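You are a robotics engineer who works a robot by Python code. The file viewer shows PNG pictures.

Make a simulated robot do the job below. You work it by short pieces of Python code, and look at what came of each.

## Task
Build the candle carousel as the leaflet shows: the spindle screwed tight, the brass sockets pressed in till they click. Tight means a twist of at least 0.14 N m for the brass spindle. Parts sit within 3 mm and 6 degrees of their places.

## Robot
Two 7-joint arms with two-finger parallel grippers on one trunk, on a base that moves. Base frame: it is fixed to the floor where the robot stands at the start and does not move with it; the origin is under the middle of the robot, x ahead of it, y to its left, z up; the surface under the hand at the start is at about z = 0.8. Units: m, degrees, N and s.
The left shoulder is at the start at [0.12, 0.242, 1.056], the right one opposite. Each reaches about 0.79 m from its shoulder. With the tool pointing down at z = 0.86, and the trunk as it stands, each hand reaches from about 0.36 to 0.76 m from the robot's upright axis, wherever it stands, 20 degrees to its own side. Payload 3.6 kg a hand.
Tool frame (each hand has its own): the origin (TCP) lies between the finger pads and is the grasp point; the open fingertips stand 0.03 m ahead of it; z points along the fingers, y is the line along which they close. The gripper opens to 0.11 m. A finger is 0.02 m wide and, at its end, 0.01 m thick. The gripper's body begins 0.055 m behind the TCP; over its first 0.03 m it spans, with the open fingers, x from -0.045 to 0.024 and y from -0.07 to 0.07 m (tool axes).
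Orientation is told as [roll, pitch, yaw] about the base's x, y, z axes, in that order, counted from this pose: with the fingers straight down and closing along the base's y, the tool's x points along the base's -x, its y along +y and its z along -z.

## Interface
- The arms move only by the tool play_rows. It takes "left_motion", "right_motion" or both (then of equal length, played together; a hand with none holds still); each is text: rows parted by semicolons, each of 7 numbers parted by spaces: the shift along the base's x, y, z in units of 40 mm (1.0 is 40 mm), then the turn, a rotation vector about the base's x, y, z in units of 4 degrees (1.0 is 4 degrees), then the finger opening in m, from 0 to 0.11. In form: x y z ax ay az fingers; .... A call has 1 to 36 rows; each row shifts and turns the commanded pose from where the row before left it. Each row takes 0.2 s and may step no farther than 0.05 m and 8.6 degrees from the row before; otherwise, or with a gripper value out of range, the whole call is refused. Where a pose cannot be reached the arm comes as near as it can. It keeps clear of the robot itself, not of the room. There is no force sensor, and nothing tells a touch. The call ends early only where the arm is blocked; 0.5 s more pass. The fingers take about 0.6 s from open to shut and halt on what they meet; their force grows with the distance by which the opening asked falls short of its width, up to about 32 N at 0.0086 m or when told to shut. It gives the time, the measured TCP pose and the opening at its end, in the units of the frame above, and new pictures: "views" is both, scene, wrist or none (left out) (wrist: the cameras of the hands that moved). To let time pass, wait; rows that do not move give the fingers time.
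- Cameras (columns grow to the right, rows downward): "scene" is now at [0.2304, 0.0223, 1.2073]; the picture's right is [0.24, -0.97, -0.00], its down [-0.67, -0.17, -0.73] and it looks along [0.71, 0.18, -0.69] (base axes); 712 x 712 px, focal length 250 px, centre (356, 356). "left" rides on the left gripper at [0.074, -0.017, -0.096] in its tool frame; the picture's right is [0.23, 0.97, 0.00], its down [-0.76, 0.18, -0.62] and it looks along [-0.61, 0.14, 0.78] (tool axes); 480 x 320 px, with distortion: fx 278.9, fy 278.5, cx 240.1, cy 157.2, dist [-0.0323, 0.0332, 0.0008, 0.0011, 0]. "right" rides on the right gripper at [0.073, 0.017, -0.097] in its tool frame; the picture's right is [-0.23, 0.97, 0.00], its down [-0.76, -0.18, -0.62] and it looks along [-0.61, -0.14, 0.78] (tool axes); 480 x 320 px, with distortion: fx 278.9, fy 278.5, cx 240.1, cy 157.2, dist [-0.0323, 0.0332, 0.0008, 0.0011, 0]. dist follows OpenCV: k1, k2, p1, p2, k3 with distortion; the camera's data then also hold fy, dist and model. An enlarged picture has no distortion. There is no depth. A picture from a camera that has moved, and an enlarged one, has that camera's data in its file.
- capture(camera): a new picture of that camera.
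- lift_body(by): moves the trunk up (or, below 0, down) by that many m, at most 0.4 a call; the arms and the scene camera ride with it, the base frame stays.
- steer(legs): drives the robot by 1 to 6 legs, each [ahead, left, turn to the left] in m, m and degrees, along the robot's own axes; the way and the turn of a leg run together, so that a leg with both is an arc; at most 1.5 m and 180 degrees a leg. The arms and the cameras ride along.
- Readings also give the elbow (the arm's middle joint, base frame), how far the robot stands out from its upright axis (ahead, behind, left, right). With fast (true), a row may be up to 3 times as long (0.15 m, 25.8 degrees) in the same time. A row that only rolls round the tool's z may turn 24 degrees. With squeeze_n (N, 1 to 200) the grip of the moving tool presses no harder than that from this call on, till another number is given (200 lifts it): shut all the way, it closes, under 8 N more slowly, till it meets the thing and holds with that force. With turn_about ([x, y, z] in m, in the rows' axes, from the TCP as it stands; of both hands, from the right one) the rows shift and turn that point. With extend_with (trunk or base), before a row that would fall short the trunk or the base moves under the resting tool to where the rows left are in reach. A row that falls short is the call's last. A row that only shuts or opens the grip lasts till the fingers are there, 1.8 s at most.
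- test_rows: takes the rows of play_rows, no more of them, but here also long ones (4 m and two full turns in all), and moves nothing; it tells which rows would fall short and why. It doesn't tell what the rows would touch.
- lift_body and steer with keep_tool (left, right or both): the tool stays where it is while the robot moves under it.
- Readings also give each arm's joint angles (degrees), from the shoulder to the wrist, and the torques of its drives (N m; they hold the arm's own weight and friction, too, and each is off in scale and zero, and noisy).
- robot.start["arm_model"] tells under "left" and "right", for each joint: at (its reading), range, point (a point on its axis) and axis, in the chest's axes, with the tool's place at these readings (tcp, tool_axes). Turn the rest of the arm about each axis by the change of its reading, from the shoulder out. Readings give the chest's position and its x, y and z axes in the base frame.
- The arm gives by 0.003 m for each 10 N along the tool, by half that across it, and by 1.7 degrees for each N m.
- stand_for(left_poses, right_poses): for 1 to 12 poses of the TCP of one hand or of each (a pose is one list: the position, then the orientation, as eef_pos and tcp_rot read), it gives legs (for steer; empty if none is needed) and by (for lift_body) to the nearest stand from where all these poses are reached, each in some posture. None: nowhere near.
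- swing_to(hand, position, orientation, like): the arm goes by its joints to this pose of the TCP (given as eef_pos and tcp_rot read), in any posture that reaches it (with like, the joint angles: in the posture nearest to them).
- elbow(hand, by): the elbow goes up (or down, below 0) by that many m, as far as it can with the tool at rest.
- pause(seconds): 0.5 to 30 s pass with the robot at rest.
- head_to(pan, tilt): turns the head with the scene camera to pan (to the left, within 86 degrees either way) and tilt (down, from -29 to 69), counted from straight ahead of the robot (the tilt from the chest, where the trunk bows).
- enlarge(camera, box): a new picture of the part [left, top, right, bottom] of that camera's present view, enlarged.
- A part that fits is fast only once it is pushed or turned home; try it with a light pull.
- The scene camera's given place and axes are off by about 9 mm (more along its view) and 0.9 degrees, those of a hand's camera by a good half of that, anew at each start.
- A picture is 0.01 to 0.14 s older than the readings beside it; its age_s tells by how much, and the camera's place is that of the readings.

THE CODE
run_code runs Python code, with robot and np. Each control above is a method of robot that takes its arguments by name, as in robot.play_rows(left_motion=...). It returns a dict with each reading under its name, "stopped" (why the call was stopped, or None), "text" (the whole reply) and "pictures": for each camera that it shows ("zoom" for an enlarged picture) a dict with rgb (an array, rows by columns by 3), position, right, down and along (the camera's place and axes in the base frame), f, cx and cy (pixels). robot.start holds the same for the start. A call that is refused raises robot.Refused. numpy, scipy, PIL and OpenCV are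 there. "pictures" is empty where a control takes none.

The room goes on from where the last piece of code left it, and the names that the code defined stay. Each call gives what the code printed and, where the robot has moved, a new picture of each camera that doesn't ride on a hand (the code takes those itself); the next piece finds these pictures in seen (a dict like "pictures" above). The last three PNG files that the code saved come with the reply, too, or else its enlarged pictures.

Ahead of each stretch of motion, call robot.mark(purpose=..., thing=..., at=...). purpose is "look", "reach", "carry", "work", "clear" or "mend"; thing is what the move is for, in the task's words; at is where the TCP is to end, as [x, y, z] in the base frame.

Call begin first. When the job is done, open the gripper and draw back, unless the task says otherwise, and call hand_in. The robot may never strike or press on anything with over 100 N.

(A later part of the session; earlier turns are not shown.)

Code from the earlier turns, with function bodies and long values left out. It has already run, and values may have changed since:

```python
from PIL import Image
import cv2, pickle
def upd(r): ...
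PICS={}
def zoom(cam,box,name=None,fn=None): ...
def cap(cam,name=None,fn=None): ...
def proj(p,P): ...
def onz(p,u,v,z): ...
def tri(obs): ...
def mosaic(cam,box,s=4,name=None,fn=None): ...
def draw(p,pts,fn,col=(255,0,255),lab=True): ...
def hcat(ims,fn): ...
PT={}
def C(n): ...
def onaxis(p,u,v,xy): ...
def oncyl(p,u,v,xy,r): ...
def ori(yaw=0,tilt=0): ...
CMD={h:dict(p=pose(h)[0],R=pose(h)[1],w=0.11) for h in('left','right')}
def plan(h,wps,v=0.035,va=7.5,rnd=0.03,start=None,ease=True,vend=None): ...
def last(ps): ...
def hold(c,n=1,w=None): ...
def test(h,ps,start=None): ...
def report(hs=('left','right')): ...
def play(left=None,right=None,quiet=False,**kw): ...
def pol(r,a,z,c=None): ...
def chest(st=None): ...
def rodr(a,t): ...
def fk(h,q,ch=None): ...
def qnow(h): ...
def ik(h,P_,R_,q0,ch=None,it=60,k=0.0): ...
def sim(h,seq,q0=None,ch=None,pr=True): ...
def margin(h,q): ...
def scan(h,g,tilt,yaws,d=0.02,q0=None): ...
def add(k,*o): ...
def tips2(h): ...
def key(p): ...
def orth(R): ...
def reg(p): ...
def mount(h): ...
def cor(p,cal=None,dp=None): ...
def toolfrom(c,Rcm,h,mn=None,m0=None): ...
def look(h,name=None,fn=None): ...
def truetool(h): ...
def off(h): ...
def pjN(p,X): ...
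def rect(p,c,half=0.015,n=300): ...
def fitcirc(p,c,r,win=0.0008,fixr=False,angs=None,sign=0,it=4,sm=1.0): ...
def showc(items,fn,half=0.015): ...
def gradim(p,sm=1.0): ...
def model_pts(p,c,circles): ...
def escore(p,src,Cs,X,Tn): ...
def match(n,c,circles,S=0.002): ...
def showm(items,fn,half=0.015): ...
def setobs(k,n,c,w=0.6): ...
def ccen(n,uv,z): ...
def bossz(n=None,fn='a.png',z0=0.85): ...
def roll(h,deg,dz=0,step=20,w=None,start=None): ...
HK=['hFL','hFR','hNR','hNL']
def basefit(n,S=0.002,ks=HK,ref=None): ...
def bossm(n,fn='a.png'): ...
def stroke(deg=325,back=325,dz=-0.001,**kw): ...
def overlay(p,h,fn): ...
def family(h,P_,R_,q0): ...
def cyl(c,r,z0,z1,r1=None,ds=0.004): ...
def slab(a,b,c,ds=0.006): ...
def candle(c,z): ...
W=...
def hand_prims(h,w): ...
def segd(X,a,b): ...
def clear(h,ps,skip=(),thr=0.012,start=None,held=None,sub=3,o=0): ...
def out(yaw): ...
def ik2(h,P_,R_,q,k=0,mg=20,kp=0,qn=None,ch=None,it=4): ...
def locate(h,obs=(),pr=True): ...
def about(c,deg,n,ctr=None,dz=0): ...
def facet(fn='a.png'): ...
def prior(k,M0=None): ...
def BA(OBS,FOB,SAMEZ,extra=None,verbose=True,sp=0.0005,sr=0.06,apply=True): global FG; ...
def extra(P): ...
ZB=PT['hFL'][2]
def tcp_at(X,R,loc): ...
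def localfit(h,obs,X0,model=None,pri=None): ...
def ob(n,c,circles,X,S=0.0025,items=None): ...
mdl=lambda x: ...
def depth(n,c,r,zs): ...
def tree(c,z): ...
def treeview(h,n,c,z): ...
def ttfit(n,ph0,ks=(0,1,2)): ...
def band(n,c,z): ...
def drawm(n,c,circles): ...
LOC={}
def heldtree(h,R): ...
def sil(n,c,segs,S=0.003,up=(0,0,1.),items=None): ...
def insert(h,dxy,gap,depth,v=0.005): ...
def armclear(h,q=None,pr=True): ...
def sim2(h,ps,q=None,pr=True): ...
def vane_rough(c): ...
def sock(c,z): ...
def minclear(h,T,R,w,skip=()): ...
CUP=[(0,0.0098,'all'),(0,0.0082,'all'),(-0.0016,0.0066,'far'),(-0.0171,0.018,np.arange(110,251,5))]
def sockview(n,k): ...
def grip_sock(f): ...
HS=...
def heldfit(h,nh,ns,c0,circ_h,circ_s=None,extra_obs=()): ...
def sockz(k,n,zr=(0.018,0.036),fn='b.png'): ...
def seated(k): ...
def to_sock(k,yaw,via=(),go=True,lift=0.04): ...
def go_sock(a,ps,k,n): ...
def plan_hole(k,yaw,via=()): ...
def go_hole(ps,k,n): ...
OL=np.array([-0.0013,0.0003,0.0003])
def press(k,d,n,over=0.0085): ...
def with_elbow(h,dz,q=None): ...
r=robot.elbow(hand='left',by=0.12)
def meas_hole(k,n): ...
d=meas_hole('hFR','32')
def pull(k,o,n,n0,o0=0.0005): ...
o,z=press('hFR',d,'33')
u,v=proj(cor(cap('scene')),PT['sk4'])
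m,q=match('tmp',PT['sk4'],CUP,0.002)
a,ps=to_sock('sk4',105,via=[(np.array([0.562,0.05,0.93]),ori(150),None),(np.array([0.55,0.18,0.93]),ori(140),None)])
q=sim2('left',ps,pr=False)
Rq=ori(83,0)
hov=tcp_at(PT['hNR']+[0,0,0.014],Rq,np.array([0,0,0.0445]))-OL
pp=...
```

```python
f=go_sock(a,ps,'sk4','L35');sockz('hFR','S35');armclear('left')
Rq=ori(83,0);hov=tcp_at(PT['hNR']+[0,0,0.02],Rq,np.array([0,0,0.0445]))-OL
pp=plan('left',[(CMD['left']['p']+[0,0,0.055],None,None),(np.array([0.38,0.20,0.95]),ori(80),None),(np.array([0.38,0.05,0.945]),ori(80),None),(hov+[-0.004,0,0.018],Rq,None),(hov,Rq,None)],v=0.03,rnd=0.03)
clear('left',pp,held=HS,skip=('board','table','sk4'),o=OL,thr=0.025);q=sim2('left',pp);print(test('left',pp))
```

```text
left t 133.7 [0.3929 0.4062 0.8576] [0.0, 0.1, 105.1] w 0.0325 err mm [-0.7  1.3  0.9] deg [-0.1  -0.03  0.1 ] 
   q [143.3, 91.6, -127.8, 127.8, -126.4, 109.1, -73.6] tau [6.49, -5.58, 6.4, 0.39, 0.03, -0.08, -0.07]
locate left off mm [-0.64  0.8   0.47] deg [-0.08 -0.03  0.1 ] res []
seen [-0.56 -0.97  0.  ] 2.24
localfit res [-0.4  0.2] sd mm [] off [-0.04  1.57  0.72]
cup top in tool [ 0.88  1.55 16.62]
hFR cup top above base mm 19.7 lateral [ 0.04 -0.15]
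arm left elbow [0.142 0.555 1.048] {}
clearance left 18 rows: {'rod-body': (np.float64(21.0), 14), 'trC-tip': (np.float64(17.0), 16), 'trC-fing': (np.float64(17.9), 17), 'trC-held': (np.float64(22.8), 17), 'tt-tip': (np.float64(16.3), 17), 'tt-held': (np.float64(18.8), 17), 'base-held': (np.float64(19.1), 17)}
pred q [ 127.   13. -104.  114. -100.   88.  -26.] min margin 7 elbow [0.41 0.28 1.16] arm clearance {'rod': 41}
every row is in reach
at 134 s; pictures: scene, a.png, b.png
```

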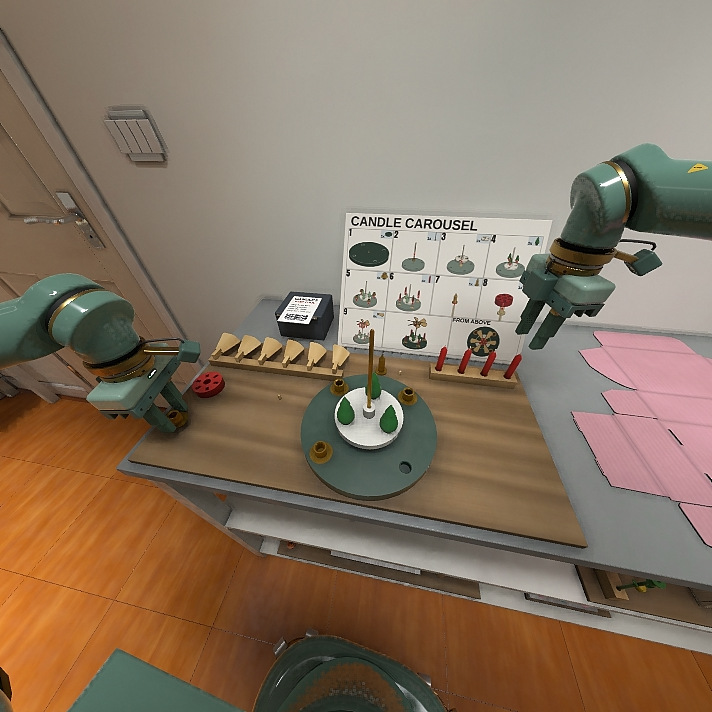

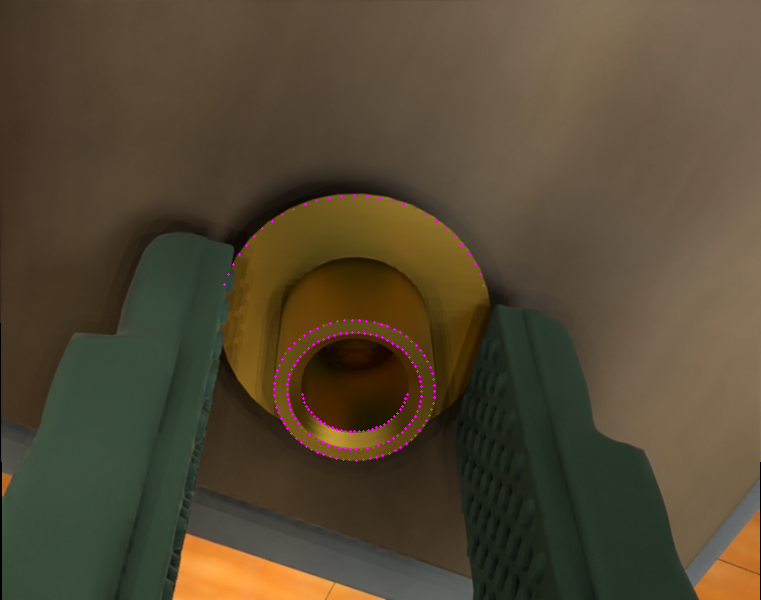

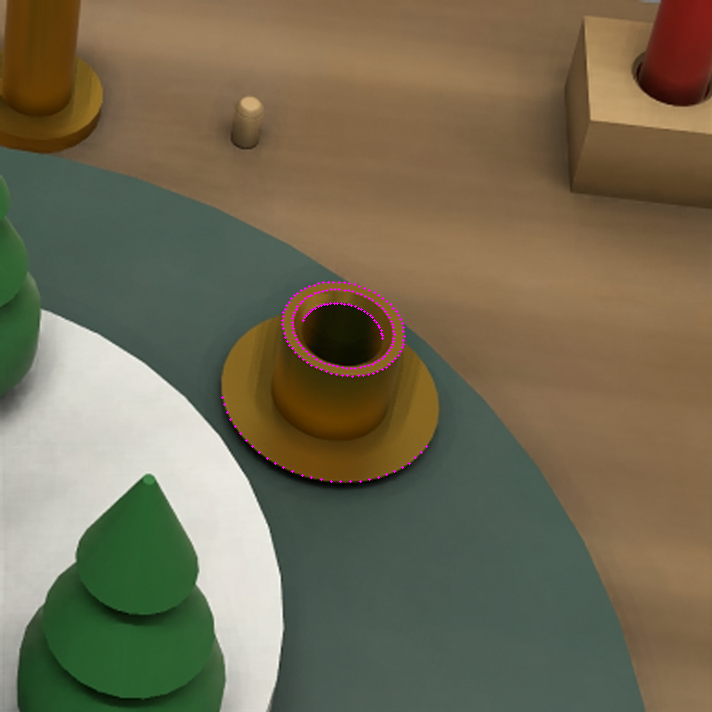

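```python
def grip_sock(f):
    c=CMD['left'];dz=f[2]-0.0146;p1=c['p']+c['R']@np.array([f[0],f[1]-0.0006,dz])
    play(left=[(p1,c['R'],0.028),(p1,c['R'],0.024),(p1,c['R'],0.0)]);LOC['left']=np.array([0,0.0006,0.0148+0.0304])
grip_sock(f);W.pop('sk4')
hov=tcp_at(PT['hNR']+[0,0,0.018],Rq,LOC['left'])-np.array([0,0.0003,0.0008])
ps=plan('left',[(CMD['left']['p']+[0,0,0.055],None,None),(np.array([0.38,0.20,0.95]),ori(80),None),(np.array([0.378,0.045,0.945]),ori(80),None),(hov+[-0.004,0,0.018],Rq,None),(hov,Rq,None)],v=0.03,rnd=0.03)
robot.mark(purpose='carry',thing='brass socket',at=hov.tolist());r=play(left=ps);armclear('left')
sim2('left',[(CMD['left']['p']-[0,0,0.029],Rq,0)])
d=meas_hole('hNR','36')
```

```text
left t 134.9 [0.392  0.4045 0.8553] [0.1, 0.0, 105.1] w 0.0183 err mm [-0.9  0.7  0.6] deg [-0.03  0.1   0.1 ] 
   q [143.0, 91.5, -127.9, 127.9, -126.4, 108.7, -73.1] tau [6.25, -5.47, 5.62, 0.43, 0.11, 0.01, -0.05]
left t 139.3 [0.4081 0.0047 0.8939] [0.0, 0.0, 82.9] w 0.0183 err mm [0.4 2.1 0.4] deg [ 0.   0.  -0.1] 
   q [123.1, 13.7, -100.8, 114.7, -105.2, 92.3, -26.5] tau [13.47, 2.1, 6.31, -1.43, -0.02, -0.16, -0.08]
arm left elbow [0.418 0.288 1.143] {'rod': 39}
pred q [ 120.   13. -104.  114. -108.   89.  -24.] min margin 30 elbow [0.42 0.28 1.12] arm clearance {'rod': 16}
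locate left off mm [0.46 1.15 0.34] deg [ 0.01 -0.05 -0.07] res []
by readings [ 0.5011  0.8589 17.5404]
localfit res [-0.2  0.1  0.1  0.3  0.1] sd mm [0.33 0.17 0.59] off [0.82 1.42 0.49]
held in tool [ 0.05  1.08 14.89] expected [-0.01  0.57 14.8 ]
[(719, 922, 3), (712, 712, 3)]
plug - hole [ 0.3446  1.1371 17.9996]
at 139 s; pictures: scene, a.png
```

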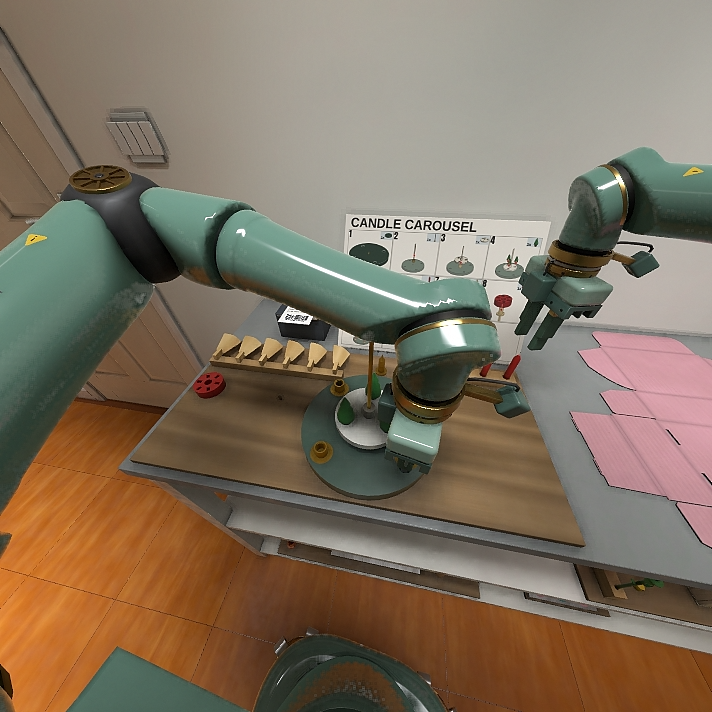

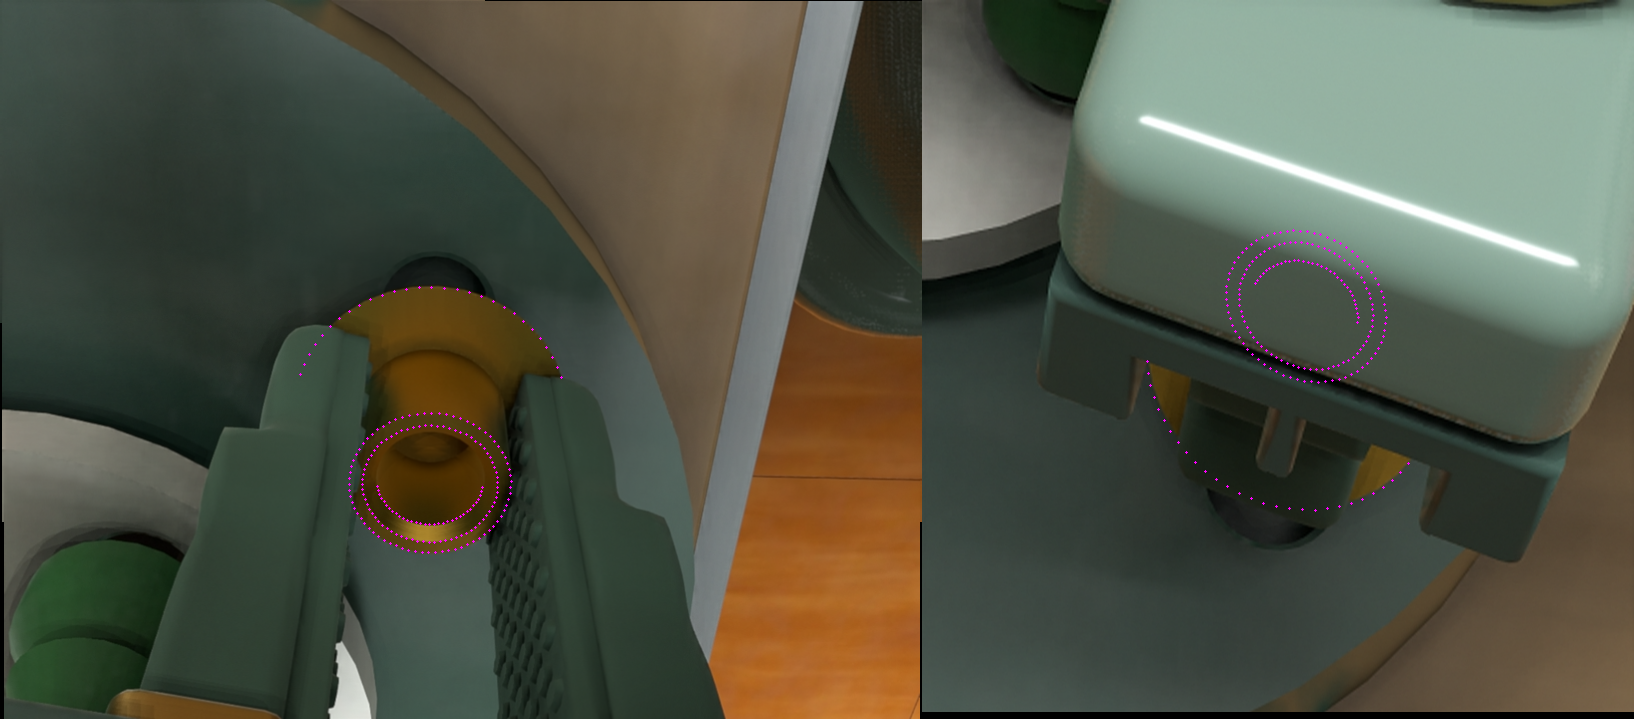

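```python
m,q=match('L36',PT['hNR'],[(0,0.0095,np.arange(125,236,5))],0.0015);print((m-PT['hNR'])*1000,q)
p=cor(zoom('scene',[200,160,520,480]));im=p['rgb'].copy();pts=fk('left',qnow('left'))[2]
for t in np.linspace(0,1,8):
    x=pts[4]+t*(pts[5]-pts[4]);v=x-p['position'];e=np.cross(v,pts[5]-pts[4]);e/=np.linalg.norm(e)
    for s in(1,-1): cv2.drawMarker(im,tuple(int(a) for a in proj(p,x+s*0.045*e)),(255,0,255),cv2.MARKER_CROSS,9,1)
Image.fromarray(im).save('a.png')
```

```text
[0.15 0.26 0.  ] 1.64
at 139 s; pictures: a.png
```

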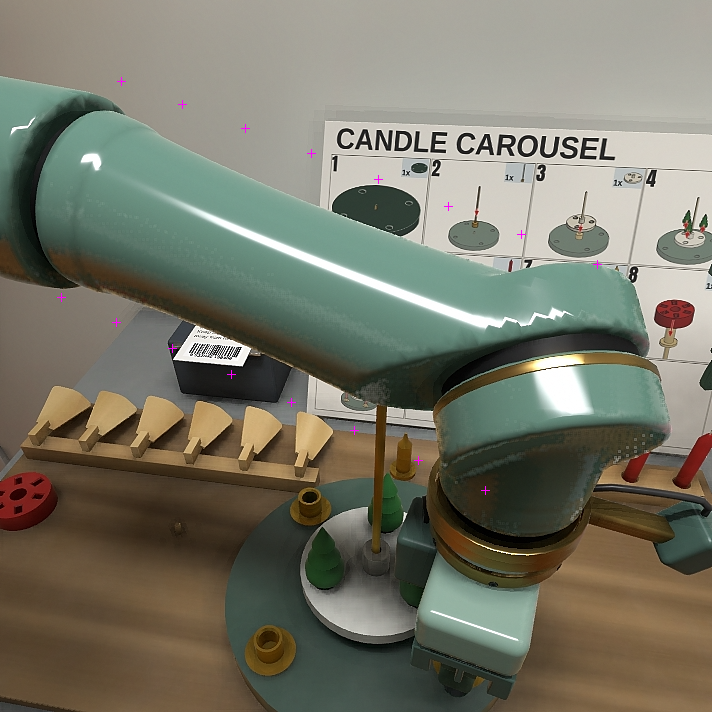

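```python
o,z=press('hNR',d-np.array([0.0001,0.0001,0]),'37');armclear('left');print(truetool('left')[0][2]-ZB)
if truetool('left')[0][2]-ZB<0.0365: pull('hNR',o,'38','37',0.0005)
```

```text
left t 141.4 [0.4079 0.0023 0.8646] [0.0, 0.0, 82.9] w 0.0183 err mm [0.4 0.7 7.6] deg [ 0.   0.  -0.1] 
   q [119.9, 12.8, -103.4, 114.6, -108.3, 89.7, -24.4] tau [8.25, -0.15, 1.52, -0.97, -0.51, -0.79, 0.01]
locate left off mm [0.26 0.44 7.1 ] deg [-0.01 -0.03 -0.05] res []
hNR cup top above base mm 25.02 lateral [-0.04  0.15]
arm left elbow [0.422 0.283 1.125] {'rod': 18}
0.03302387140133489
left t 142.4 [0.408  0.0023 0.8647] [0.1, -0.1, 82.9] w 0.0183 err mm [ 0.5  0.7 -1.5] deg [ 0.11  0.09 -0.1 ] 
   q [120.0, 12.8, -103.3, 114.8, -108.2, 89.8, -24.3] tau [14.8, 2.61, 7.09, -2.21, -0.33, -0.31, -0.12]
locate left off mm [ 0.35  0.43 -1.96] deg [ 0.09  0.06 -0.06] res []
hNR cup top above base mm 24.32 lateral [ 0.04 -0.15]
[(543, 691, 3), (543, 691, 3)]
at 142 s; pictures: scene, b.png, a.png
```

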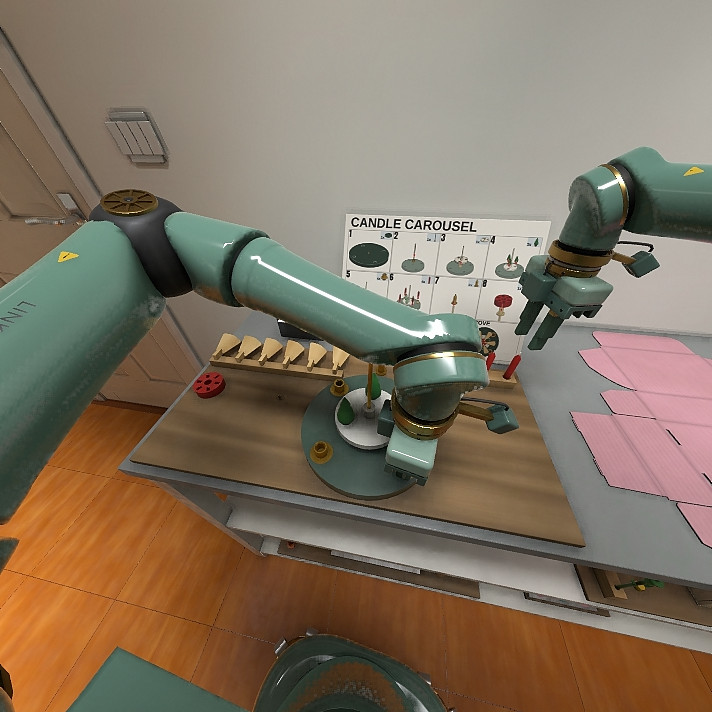

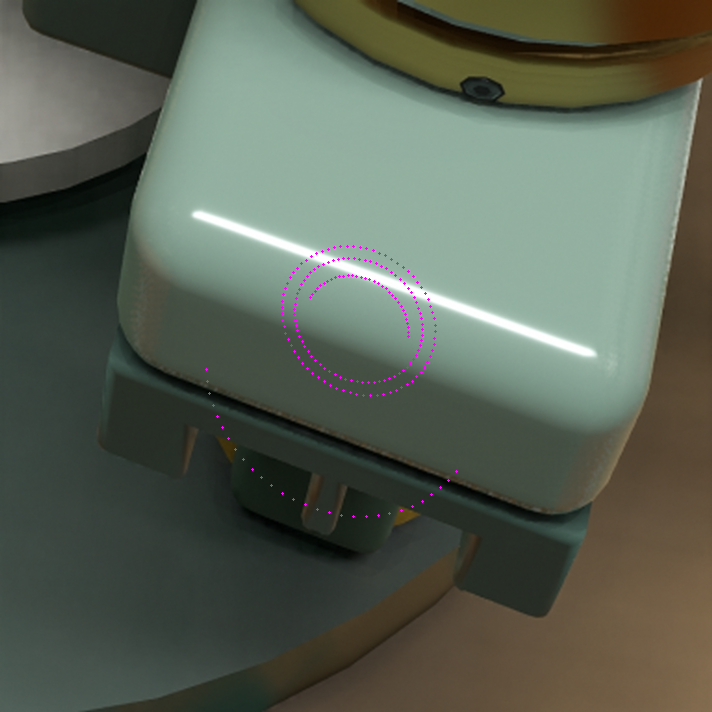

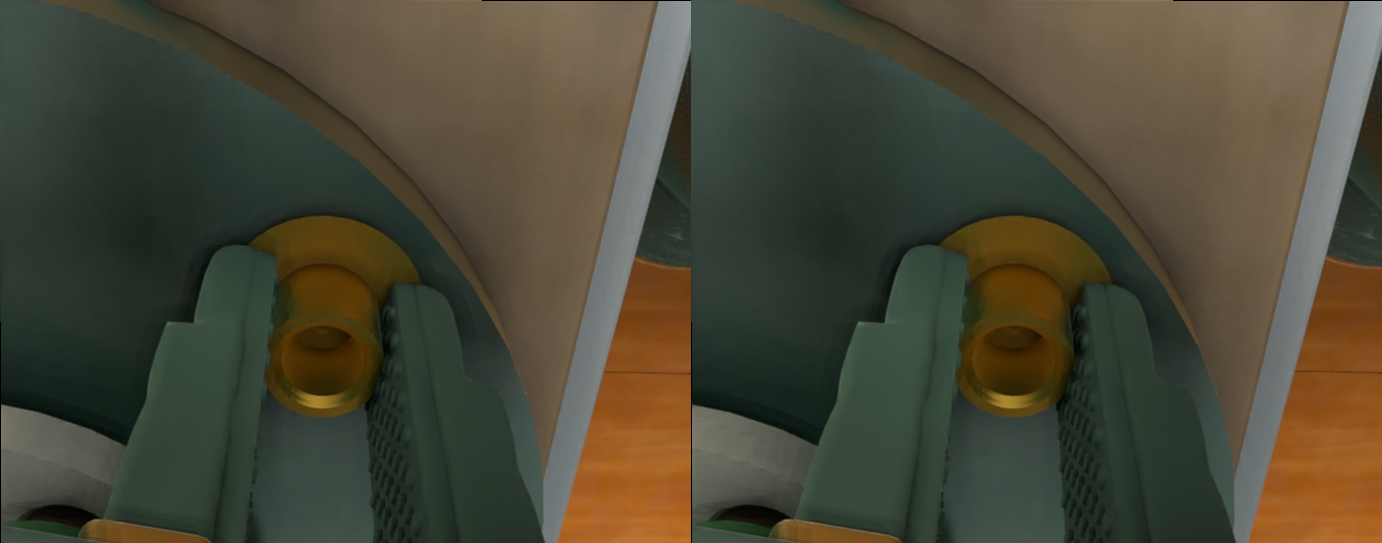

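```python
W['shNR']=seated('hNR')
locate('right');mosaic('right',[130,0,400,210],3,'R39');p=C('R39')
draw(p,{k:PT[k] for k in('c1','c2','c3','c4')},'a.png')
mosaic('scene',[425,330,535,400],6,'S39');draw(C('S39'),{k:PT[k] for k in('c1','c2','c3','c4')},'b.png');
```

```text
locate right off mm [-1.48 -0.86  0.65] deg [ 0.14 -0.21 -0.41] res []
at 142 s; pictures: a.png, b.png
```

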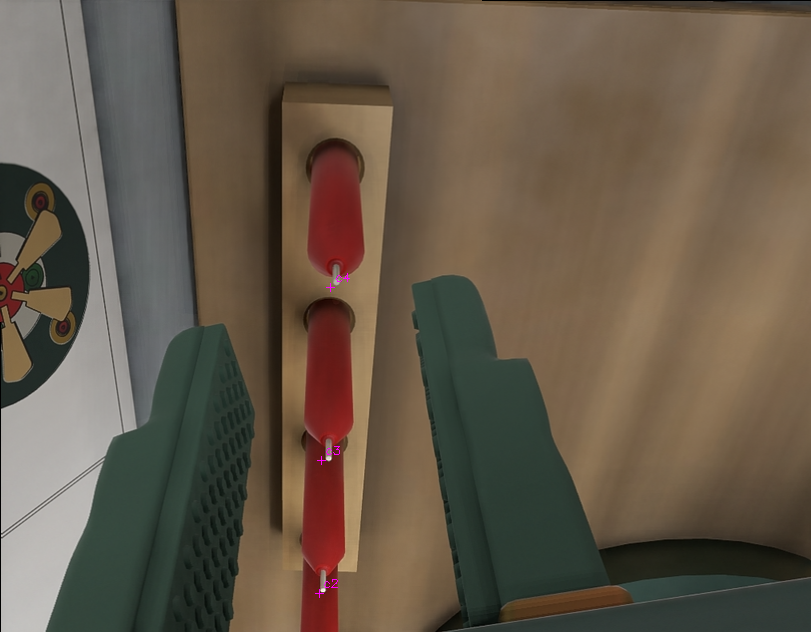

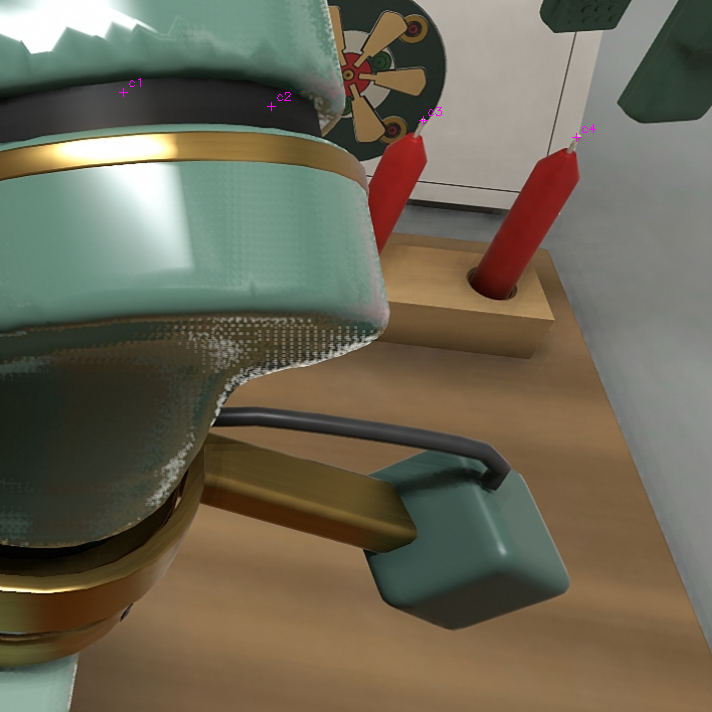

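```python
for k,o in(('c4',[('R39',336,283),('S39',577,137),('Scd',653,252)]),('c3',[('R39',329,459),('S39',424,120),('Scd',477,234)])):
    X,e=tri([(C(n),u,v) for n,u,v in o]);print(k,X,e,(X-PT[k])*1000);PT[k]=X
X=onz(C('R39'),323,591,PT['c3'][2]);print('c2',X,PT['c3']*2-PT['c4']);PT['c2']=PT['c3']*2-PT['c4'];print('c1',PT['c3']*3-2*PT['c4'],PT['c1'],onz(C('Scd'),139,201,PT['c3'][2]));PT['c1']=(PT['c3']*3-2*PT['c4']+PT['c1'])/2
p=C('Scd');c=PT['c1'];print('c1 shape',onaxis(p,107,235,c),onaxis(p,150,245,c),onaxis(p,135,219,c),onaxis(p,75,350,c),onaxis(p,117,355,c),onaxis(p,92,368,c))
def candle(c,z): return np.vstack([cyl(c,0.0062,z,z+0.070),cyl(c,0.0062,z+0.070,z+0.078,0.002),cyl(c,0.001,z+0.078,z+0.084)])
for k in('c1','c2','c3','c4'): W[k]=candle(PT[k],0.814)
ZCG=0.892  # TCP height at the pick: fingertips 22 mm under the shoulder
for k in HK:
    print(k,[(y,round(minclear('right',np.r_[PT[k][:2],ZCG+0.023],ori(y),0.026,('base','board','table','c1','c2','c3','c4'))[0]*1000)) for y in range(-280,40,20)])
```

```text
c4 [ 0.6405 -0.1753  0.8981] [0.86, 0.57, 0.53] [-0.5717 -0.439   0.4786]
c3 [ 0.6366 -0.1305  0.8984] [0.98, 0.37, 0.63] [-1.2451 -0.0966  0.7563]
c2 [ 0.6323 -0.0867  0.8984] [ 0.6328 -0.0858  0.8987]
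c1 [ 0.6289 -0.041   0.899 ] [ 0.6296 -0.0406  0.8976] [ 0.6291 -0.0401  0.8984]
c1 shape (np.float64(0.8835), 0.0063) (np.float64(0.884), -0.0058) (np.float64(0.8917), 0.0002) (np.float64(0.8364), 0.0057) (np.float64(0.8393), -0.0064) (np.float64(0.831), -0.0006)
hFL [(-280, 0), (-260, 27), (-240, 26), (-220, 27), (-200, 26), (-180, 27), (-160, 30), (-140, 34), (-120, 34), (-100, 30), (-80, 27), (-60, 26), (-40, 27), (-20, 26), (0, 27), (20, 30)]
hFR [(-280, 26), (-260, 28), (-240, 32), (-220, 34), (-200, 32), (-180, 28), (-160, 26), (-140, 27), (-120, 27), (-100, 26), (-80, 28), (-60, 24), (-40, -5), (-20, -13), (0, 15), (20, 26)]
hNR [(-280, 21), (-260, 17), (-240, 18), (-220, 18), (-200, 17), (-180, 21), (-160, 28), (-140, 9), (-120, -18), (-100, 0), (-80, 17), (-60, 18), (-40, 18), (-20, 17), (0, 21), (20, 28)]
hNL [(-280, 17), (-260, 19), (-240, 24), (-220, -5), (-200, -13), (-180, 15), (-160, 19), (-140, 17), (-120, 19), (-100, 17), (-80, 19), (-60, 24), (-40, 31), (-20, 31), (0, 25), (20, 19)]
at 142 s; pictures: none, as the robot has not moved
```

```python
c=CMD['left'];a=[(c['p']-[0,0,0.0015],c['R'],0.031)]
pl_=plan('left',[(c['p']+[-0.004,0,0.045],None,0.032),(np.array([0.378,0.045,0.95]),ori(80),None),(np.array([0.38,0.21,0.96]),ori(85),None),(np.array([0.49,0.335,0.96]),ori(135),0.035)],start=last(a),v=0.032,va=8,rnd=0.04)
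clear('left',pl_,start=last(a),thr=0.02);print(test('left',a+pl_));sim2('left',pl_)
OR=np.array([-0.0014,-0.0006,0.0007]);Rk=ori(110,0)
g=np.r_[PT['c4'][:2],ZCG]-OR
pr_=plan('right',[(g,Rk,0.026)],v=0.015);clear('right',pr_,o=OR)
```

```text
clearance left 17 rows: {'base-tip': (np.float64(8.8), 0), 'tt-tip': (np.float64(17.0), 1), 'tt-fing': (np.float64(15.1), 0), 'trC-body': (np.float64(17.1), 0), 'trC-box': (np.float64(17.1), 0), 'trC-tip': (np.float64(18.0), 1), 'trC-fing': (np.float64(15.8), 0), 'shNR-tip': (np.float64(5.1), 0), 'shNR-fing': (np.float64(15.7), 0)}
every row is in reach
pred q [ 138.   64. -112.  110. -112.  112.  -39.] min margin 8 elbow [0.26 0.51 1.13] arm clearance {'rod': 28}
clearance right 6 rows: {'c4-tip': (np.float64(6.8), 5), 'c4-fing': (np.float64(7.4), 5)}
at 142 s; pictures: scene
```

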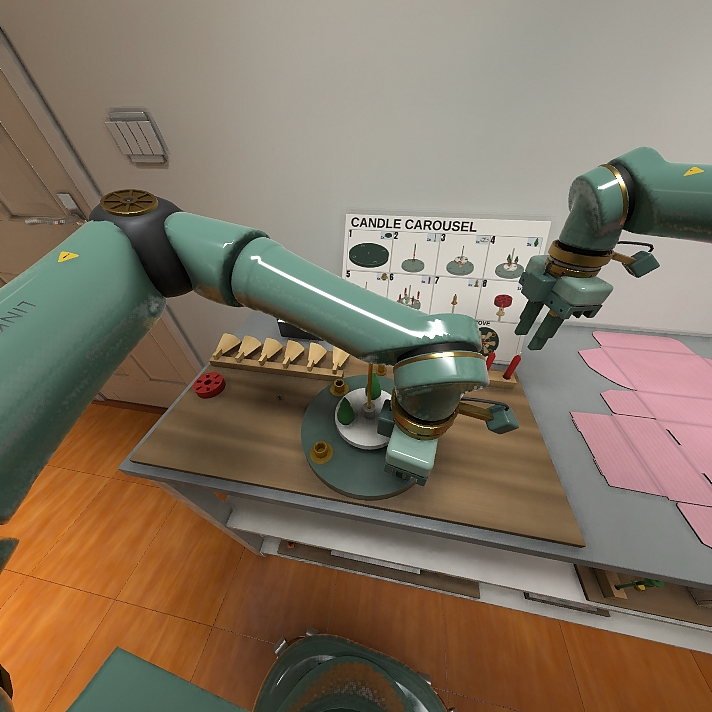

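```python
robot.mark(purpose='clear',thing='brass socket',at=pl_[-1][0].tolist());play(left=a,quiet=True)
robot.mark(purpose='reach',thing='candle',at=g.tolist())
r=play(left=pl_,right=hold(CMD['right'],len(pl_)-len(pr_))+pr_);locate('left')
def candleview(k,n):
    locate('right');mosaic('right',[170,20,330,200],4,n);ims=[]
    m,e,q=sil(n,np.r_[PT[k][:2],0.86],[(-0.02,0.02,0.006)],items=ims);T,R=truetool('right');f=R.T@(m-T);print('candle in tool',np.round(f*1000,2),q)
    Image.fromarray(ims[0]).save('a.png');return f
f=candleview('c4','R40')
for k in HK: sockz(k,'tmp',fn=None)
zoom('scene',[295,355,445,505],None,'b.png');
```

```text
left t 147.1 [0.4889 0.3362 0.963 ] [0.3, -0.2, 135.0] w 0.035 err mm [-1.1  1.2  3. ] deg [-0.07  0.35  0.  ] 
   q [138.8, 64.4, -112.4, 109.9, -111.7, 113.0, -38.9] tau [12.03, -4.48, 6.45, -1.49, -0.08, -0.14, -0.05]
right t 147.1 [ 0.6398 -0.1749  0.8921] [0.0, 0.0, 109.5] w 0.0268 err mm [-2.1 -0.2  0.8] deg [ 0.  -0.  -0.5] 
   q [121.9, 24.1, -113.2, 70.4, -99.5, 95.2, 83.4] tau [16.59, -0.38, 6.5, -1.88, -0.1, 0.09, 0.04]
locate left off mm [-1.18  0.48  1.8 ] deg [-0.03  0.32  0.03] res []
locate right off mm [-1.4  -0.84  0.66] deg [ 0.02 -0.03 -0.49] res []
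candle in tool [-0.19 -0.2  31.96] 3.7
hFL cup top above base mm 20.0 lateral [0. 0.]
hFR cup top above base mm 19.8 lateral [0. 0.]
hNR cup top above base mm 19.82 lateral [ 0.04 -0.15]
hNL cup top above base mm 19.82 lateral [0. 0.]
at 147 s; pictures: scene, a.png, b.png
```

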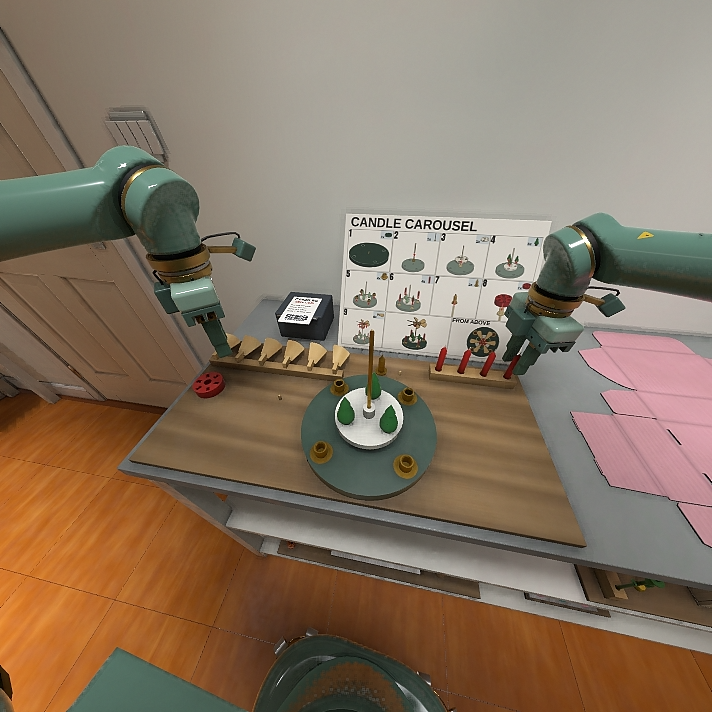

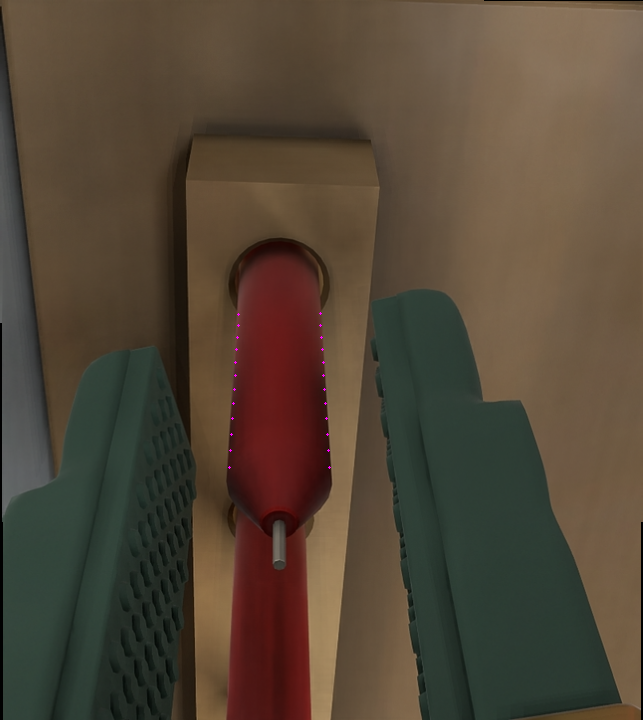

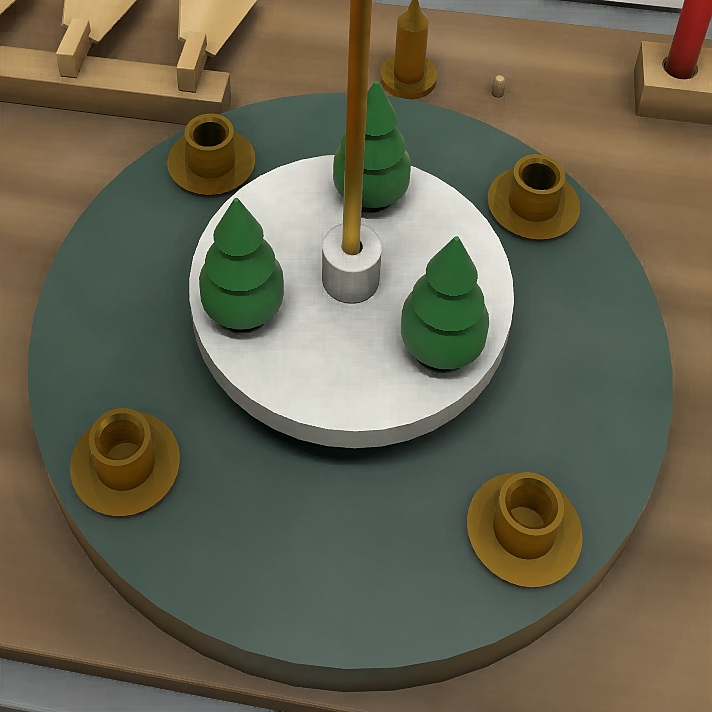

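```python
u,v=proj(cor(cap('scene')),PT['hNR']);mosaic('scene',[u-25,v-30,u+25,v+20],12,'tmp');print('bore depth',depth('tmp',PT['hNR']+[0,0,0.0198],0.0064,np.arange(0.006,0.02,0.0002)))
ZS=ZB+0.0199
def grip_candle(k,f):
    c=CMD['right'];p1=c['p']+c['R']@np.array([0,f[1],0]);T,R=truetool('right')
    robot.mark(purpose='reach',thing='candle',at=p1.tolist())
    play(right=[(p1,c['R'],0.019),(p1,c['R'],0.0)],squeeze_n=15);W.pop(k)
    LOC['right']=np.array([(R.T@(PT[k]-T))[0],0,T[2]-ZCB])
ZCB=0.813
grip_candle('c4',f);print(LOC['right'])
def heldc(): z=LOC['right'][2];return (0.012,[([0,0,z-0.006],[0,0,0],0.006)])
def plan_candle(k,yaw,via=(),gap=0.008,lift=0.05):
    Rq=ori(yaw,0);p0=CMD['right']['p'];hov=tcp_at(np.r_[PT[k][:2],ZS+gap],Rq,LOC['right'])-OR
    ps=plan('right',[(p0+[0,0,lift],None,None)]+list(via)+[(hov+[0,0,0.016],Rq,None),(hov,Rq,None)],v=0.03,va=8,rnd=0.025)
    clear('right',ps,held=heldc(),skip=('board','table'),o=OR,thr=0.02);print(test('right',ps));sim2('right',ps);return ps
ps=plan_candle('hFL',110,via=[(np.array([0.60,-0.14,0.985]),None,None),(np.array([0.565,0.02,0.975]),None,None),(np.array([0.555,0.11,0.965]),None,None)])
```

```text
bore depth 0.016599999999999983
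right t 148.5 [ 0.6408 -0.1751  0.892 ] [0.1, 0.0, 109.9] w 0.0115 err mm [-1.3 -0.5  0.7] deg [-0.03  0.09 -0.1 ] 
   q [121.9, 23.8, -113.2, 69.8, -99.3, 95.5, 82.6] tau [15.76, -0.75, 6.14, -1.66, 0.0, 0.14, 0.07]
[-0.0002  0.      0.079 ]
clearance right 17 rows: {'shFL-held': (np.float64(8.3), 16)}
every row is in reach
pred q [ 124.  -19. -104.   52.  -96.  103.  106.] min margin 4 elbow [ 0.39 -0.11  1.14] arm clearance {}
at 149 s; pictures: scene, 731_zoom.png
```

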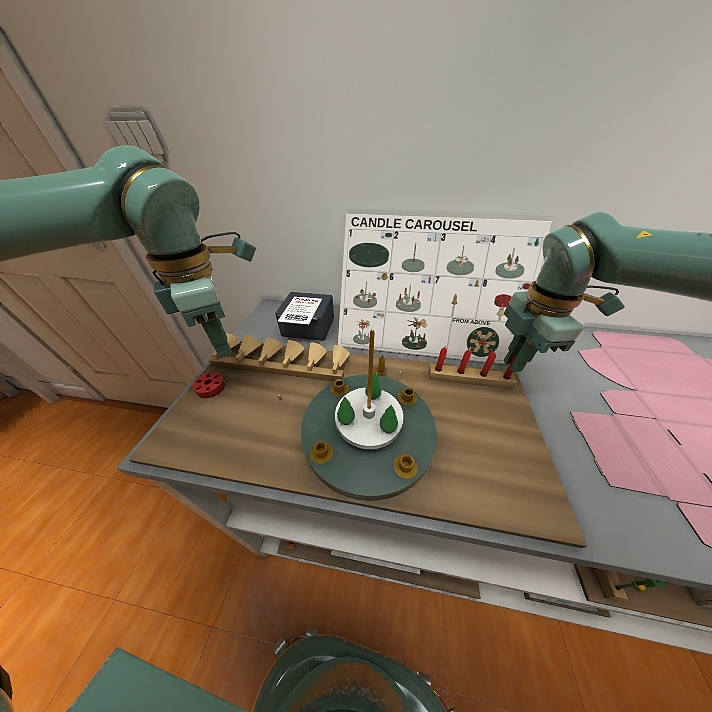

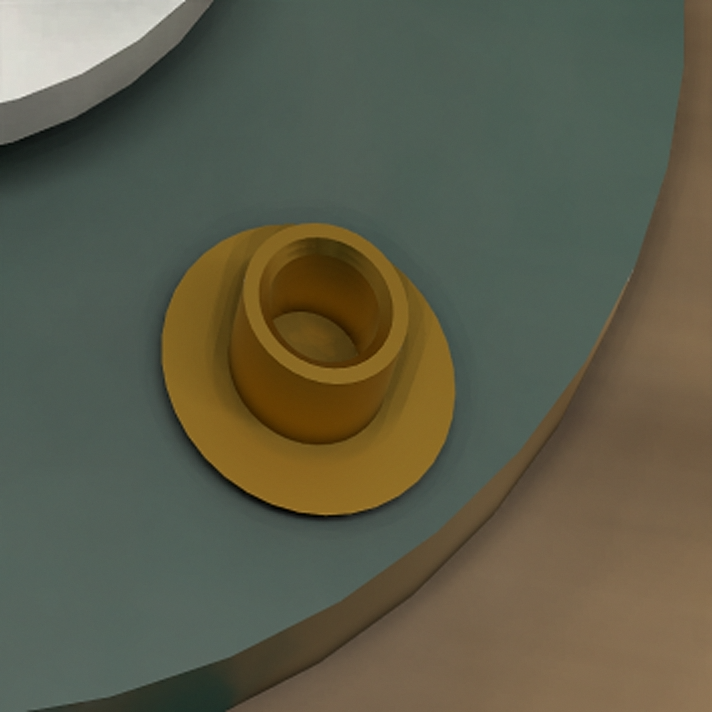

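```python
print(test('right',ps+[(ps[-1][0]-[0,0,0.03],ps[-1][1],0)]))
CUPT=[(0,0.0098,'all'),(0,0.0081,'all'),(-0.0171,0.018,np.arange(110,251,5))]
def go_candle(ps,k,n):
    robot.mark(purpose='carry',thing='candle',at=ps[-1][0].tolist());r=play(right=ps);armclear('right')
    locate('right');T,R=truetool('right');f0=T+R@LOC['right'];top=np.r_[PT[k][:2],ZS];print('by readings',(f0-top)*1000)
    mosaic('right',[170,10,330,170],5,'R'+n);u,v=proj(cor(cap('scene')),top);mosaic('scene',[u-30,v-40,u+30,v+20],11,'S'+n)
    hcat([draw(C('R'+n),{'f':f0,'t':top},'a.png'),draw(C('S'+n),{'f':f0,'t':top},'a.png')],'a.png');return f0,top
f0,top=go_candle(ps,'hFL','41')
```

```text
every row is in reach
right t 152.3 [0.5262 0.1437 0.9364] [0.2, 0.0, 109.8] w 0.0115 err mm [-1.  -0.4 -0.8] deg [-0.07  0.19 -0.2 ] 
   q [124.4, -18.7, -104.0, 52.9, -96.4, 103.0, 106.5] tau [13.77, 4.22, 5.97, -2.3, -0.1, 0.03, 0.15]
arm right elbow [ 0.396 -0.115  1.138] {}
locate right off mm [-1.23 -0.68 -0.7 ] deg [-0.02  0.2  -0.22] res []
by readings [-0.102  -0.1099  6.6049]
[(799, 802, 3), (712, 712, 3)]
at 152 s; pictures: scene, a.png
```

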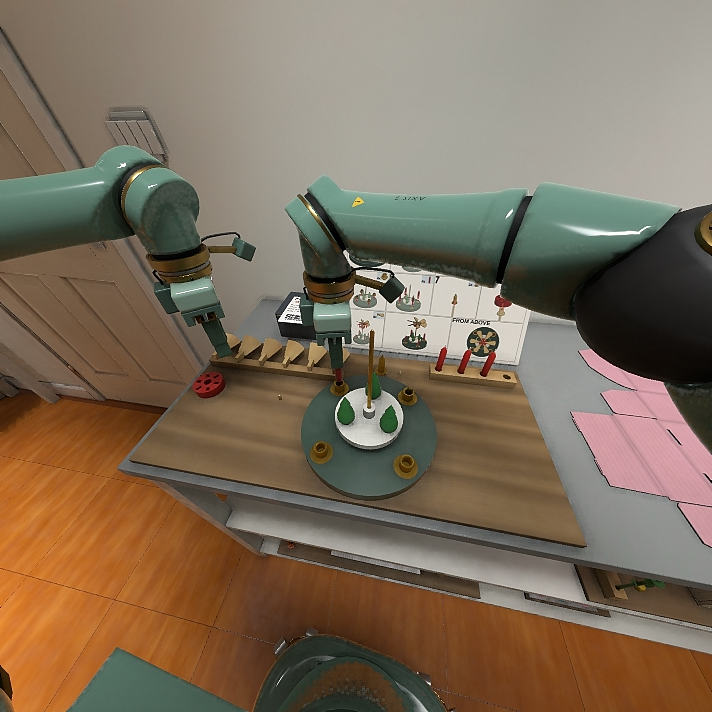

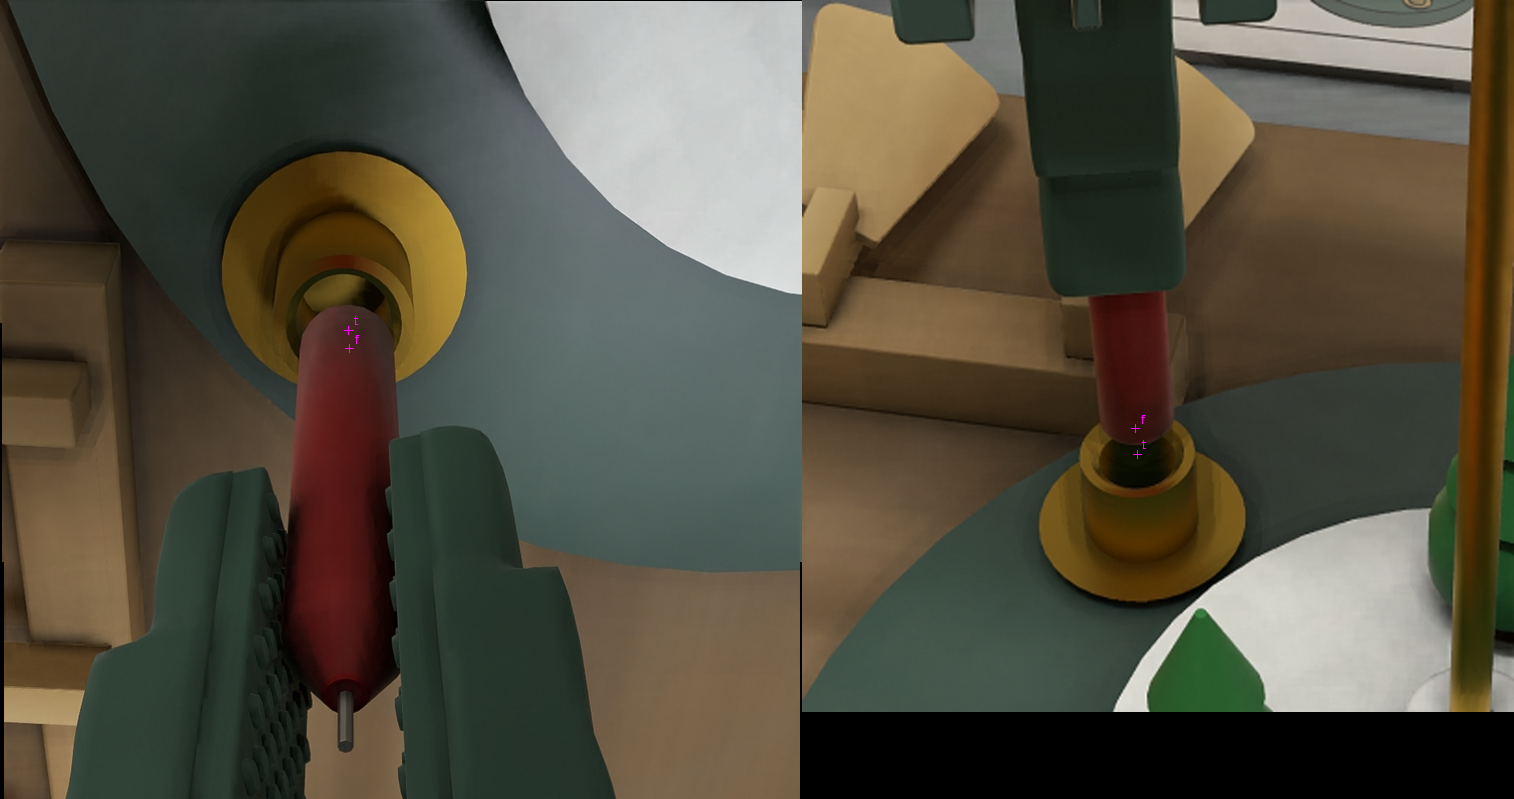

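```python
def axisfit(h,views,c0,segs,items=None,prior_s=0.002):
    "xy of an upright round part from outlines in several pictures"
    A=[np.array([1,0])/prior_s,np.array([0,1])/prior_s];b=[0,0]
    for n,sg in zip(views,segs):
        m,e,q=sil(n,c0,sg,items=items);print('  sil',n,round((m-c0)@e*1000,2),np.round(e[:2],2),q)
        if q>1.6: A.append(e[:2]/0.00015);b.append((m-c0)@e/0.00015)
    s=np.linalg.lstsq(np.array(A),np.array(b),rcond=None)[0];return c0+[s[0],s[1],0]
CUPH=[(0,0.0098,np.arange(80,281,5)),(0,0.0081,np.arange(90,271,5)),(-0.0171,0.018,np.arange(60,301,5))]
def candlefit(k,n,use_scene=True):
    top=np.r_[PT[k][:2],ZS];it=[];localfit('right',[ob('R'+n,top,CUPH,top,S=0.002)],[]);T,R=truetool('right');f0=T+R@LOC['right']
    vs=['R'+n]+(['S'+n] if use_scene else [])
    f1=axisfit('right',vs,f0,[[(0.006,0.025,0.006)],[(0.004,0.024,0.006)]],it,0.0006);hcat(it+[drawm('R'+n,top,CUPH)],'a.png');print('foot - socket',(f1-top)*1000);return f1-top
d=candlefit('hFL','41')
print('bottom edge z',oncyl(C('S41'),335,445,top+d,0.0052)[2]-ZS,oncyl(C('R41'),348,306,top+d,0.0055)[2]-ZS)
```

```text
localfit res [0.3 0.2] sd mm [] off [-1.84 -0.28 -0.48]
  sil R41 -0.2 [-0.99 -0.14] 2.13
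  sil S41 -0.65 [-0.36  0.93] 1.72
[(799, 802, 3), (712, 712, 3), (799, 802, 3)]
foot - socket [-0.4678 -0.239   6.8206]
bottom edge z 0.00864157933834886 0.007416387133542424
at 152 s; pictures: none, as the robot has not moved
```

```python
def set_candle(k,d,gap,n,over=0.002):
    ps=insert('right',-d[:2],gap,0.017+over,v=0.005);robot.mark(purpose='carry',thing='candle',at=ps[-1][0].tolist());r=play(right=ps);locate('right')
    T,R=truetool('right');print('foot above base mm',((T+R@LOC['right'])[2]-ZB)*1000)
    mosaic('right',[170,10,330,170],4,'R'+n);u,v=proj(cor(cap('scene')),np.r_[PT[k][:2],ZS]);mosaic('scene',[u-30,v-40,u+30,v+20],11,'S'+n)
    hcat([PICS['R'+n]['rgb'],PICS['S'+n]['rgb']],'a.png')
ZCB=0.814;LOC['right'][2]-=0.001
set_candle('hFL',d,0.008,'42')
```

```text
right t 153.8 [0.5259 0.1451 0.9103] [0.2, -0.1, 109.8] w 0.0115 err mm [-1.7  0.8  0.1] deg [ 0.03  0.22 -0.2 ] 
   q [121.5, -18.6, -104.8, 53.9, -97.3, 100.1, 108.6] tau [13.44, 2.52, 5.03, -2.91, -0.18, 0.02, 0.05]
locate right off mm [-1.97  0.91  0.99] deg [-0.    0.18 -0.2 ] res []
foot above base mm 2.1951146452323655
[(639, 642, 3), (712, 712, 3)]
at 154 s; pictures: scene, a.png
```

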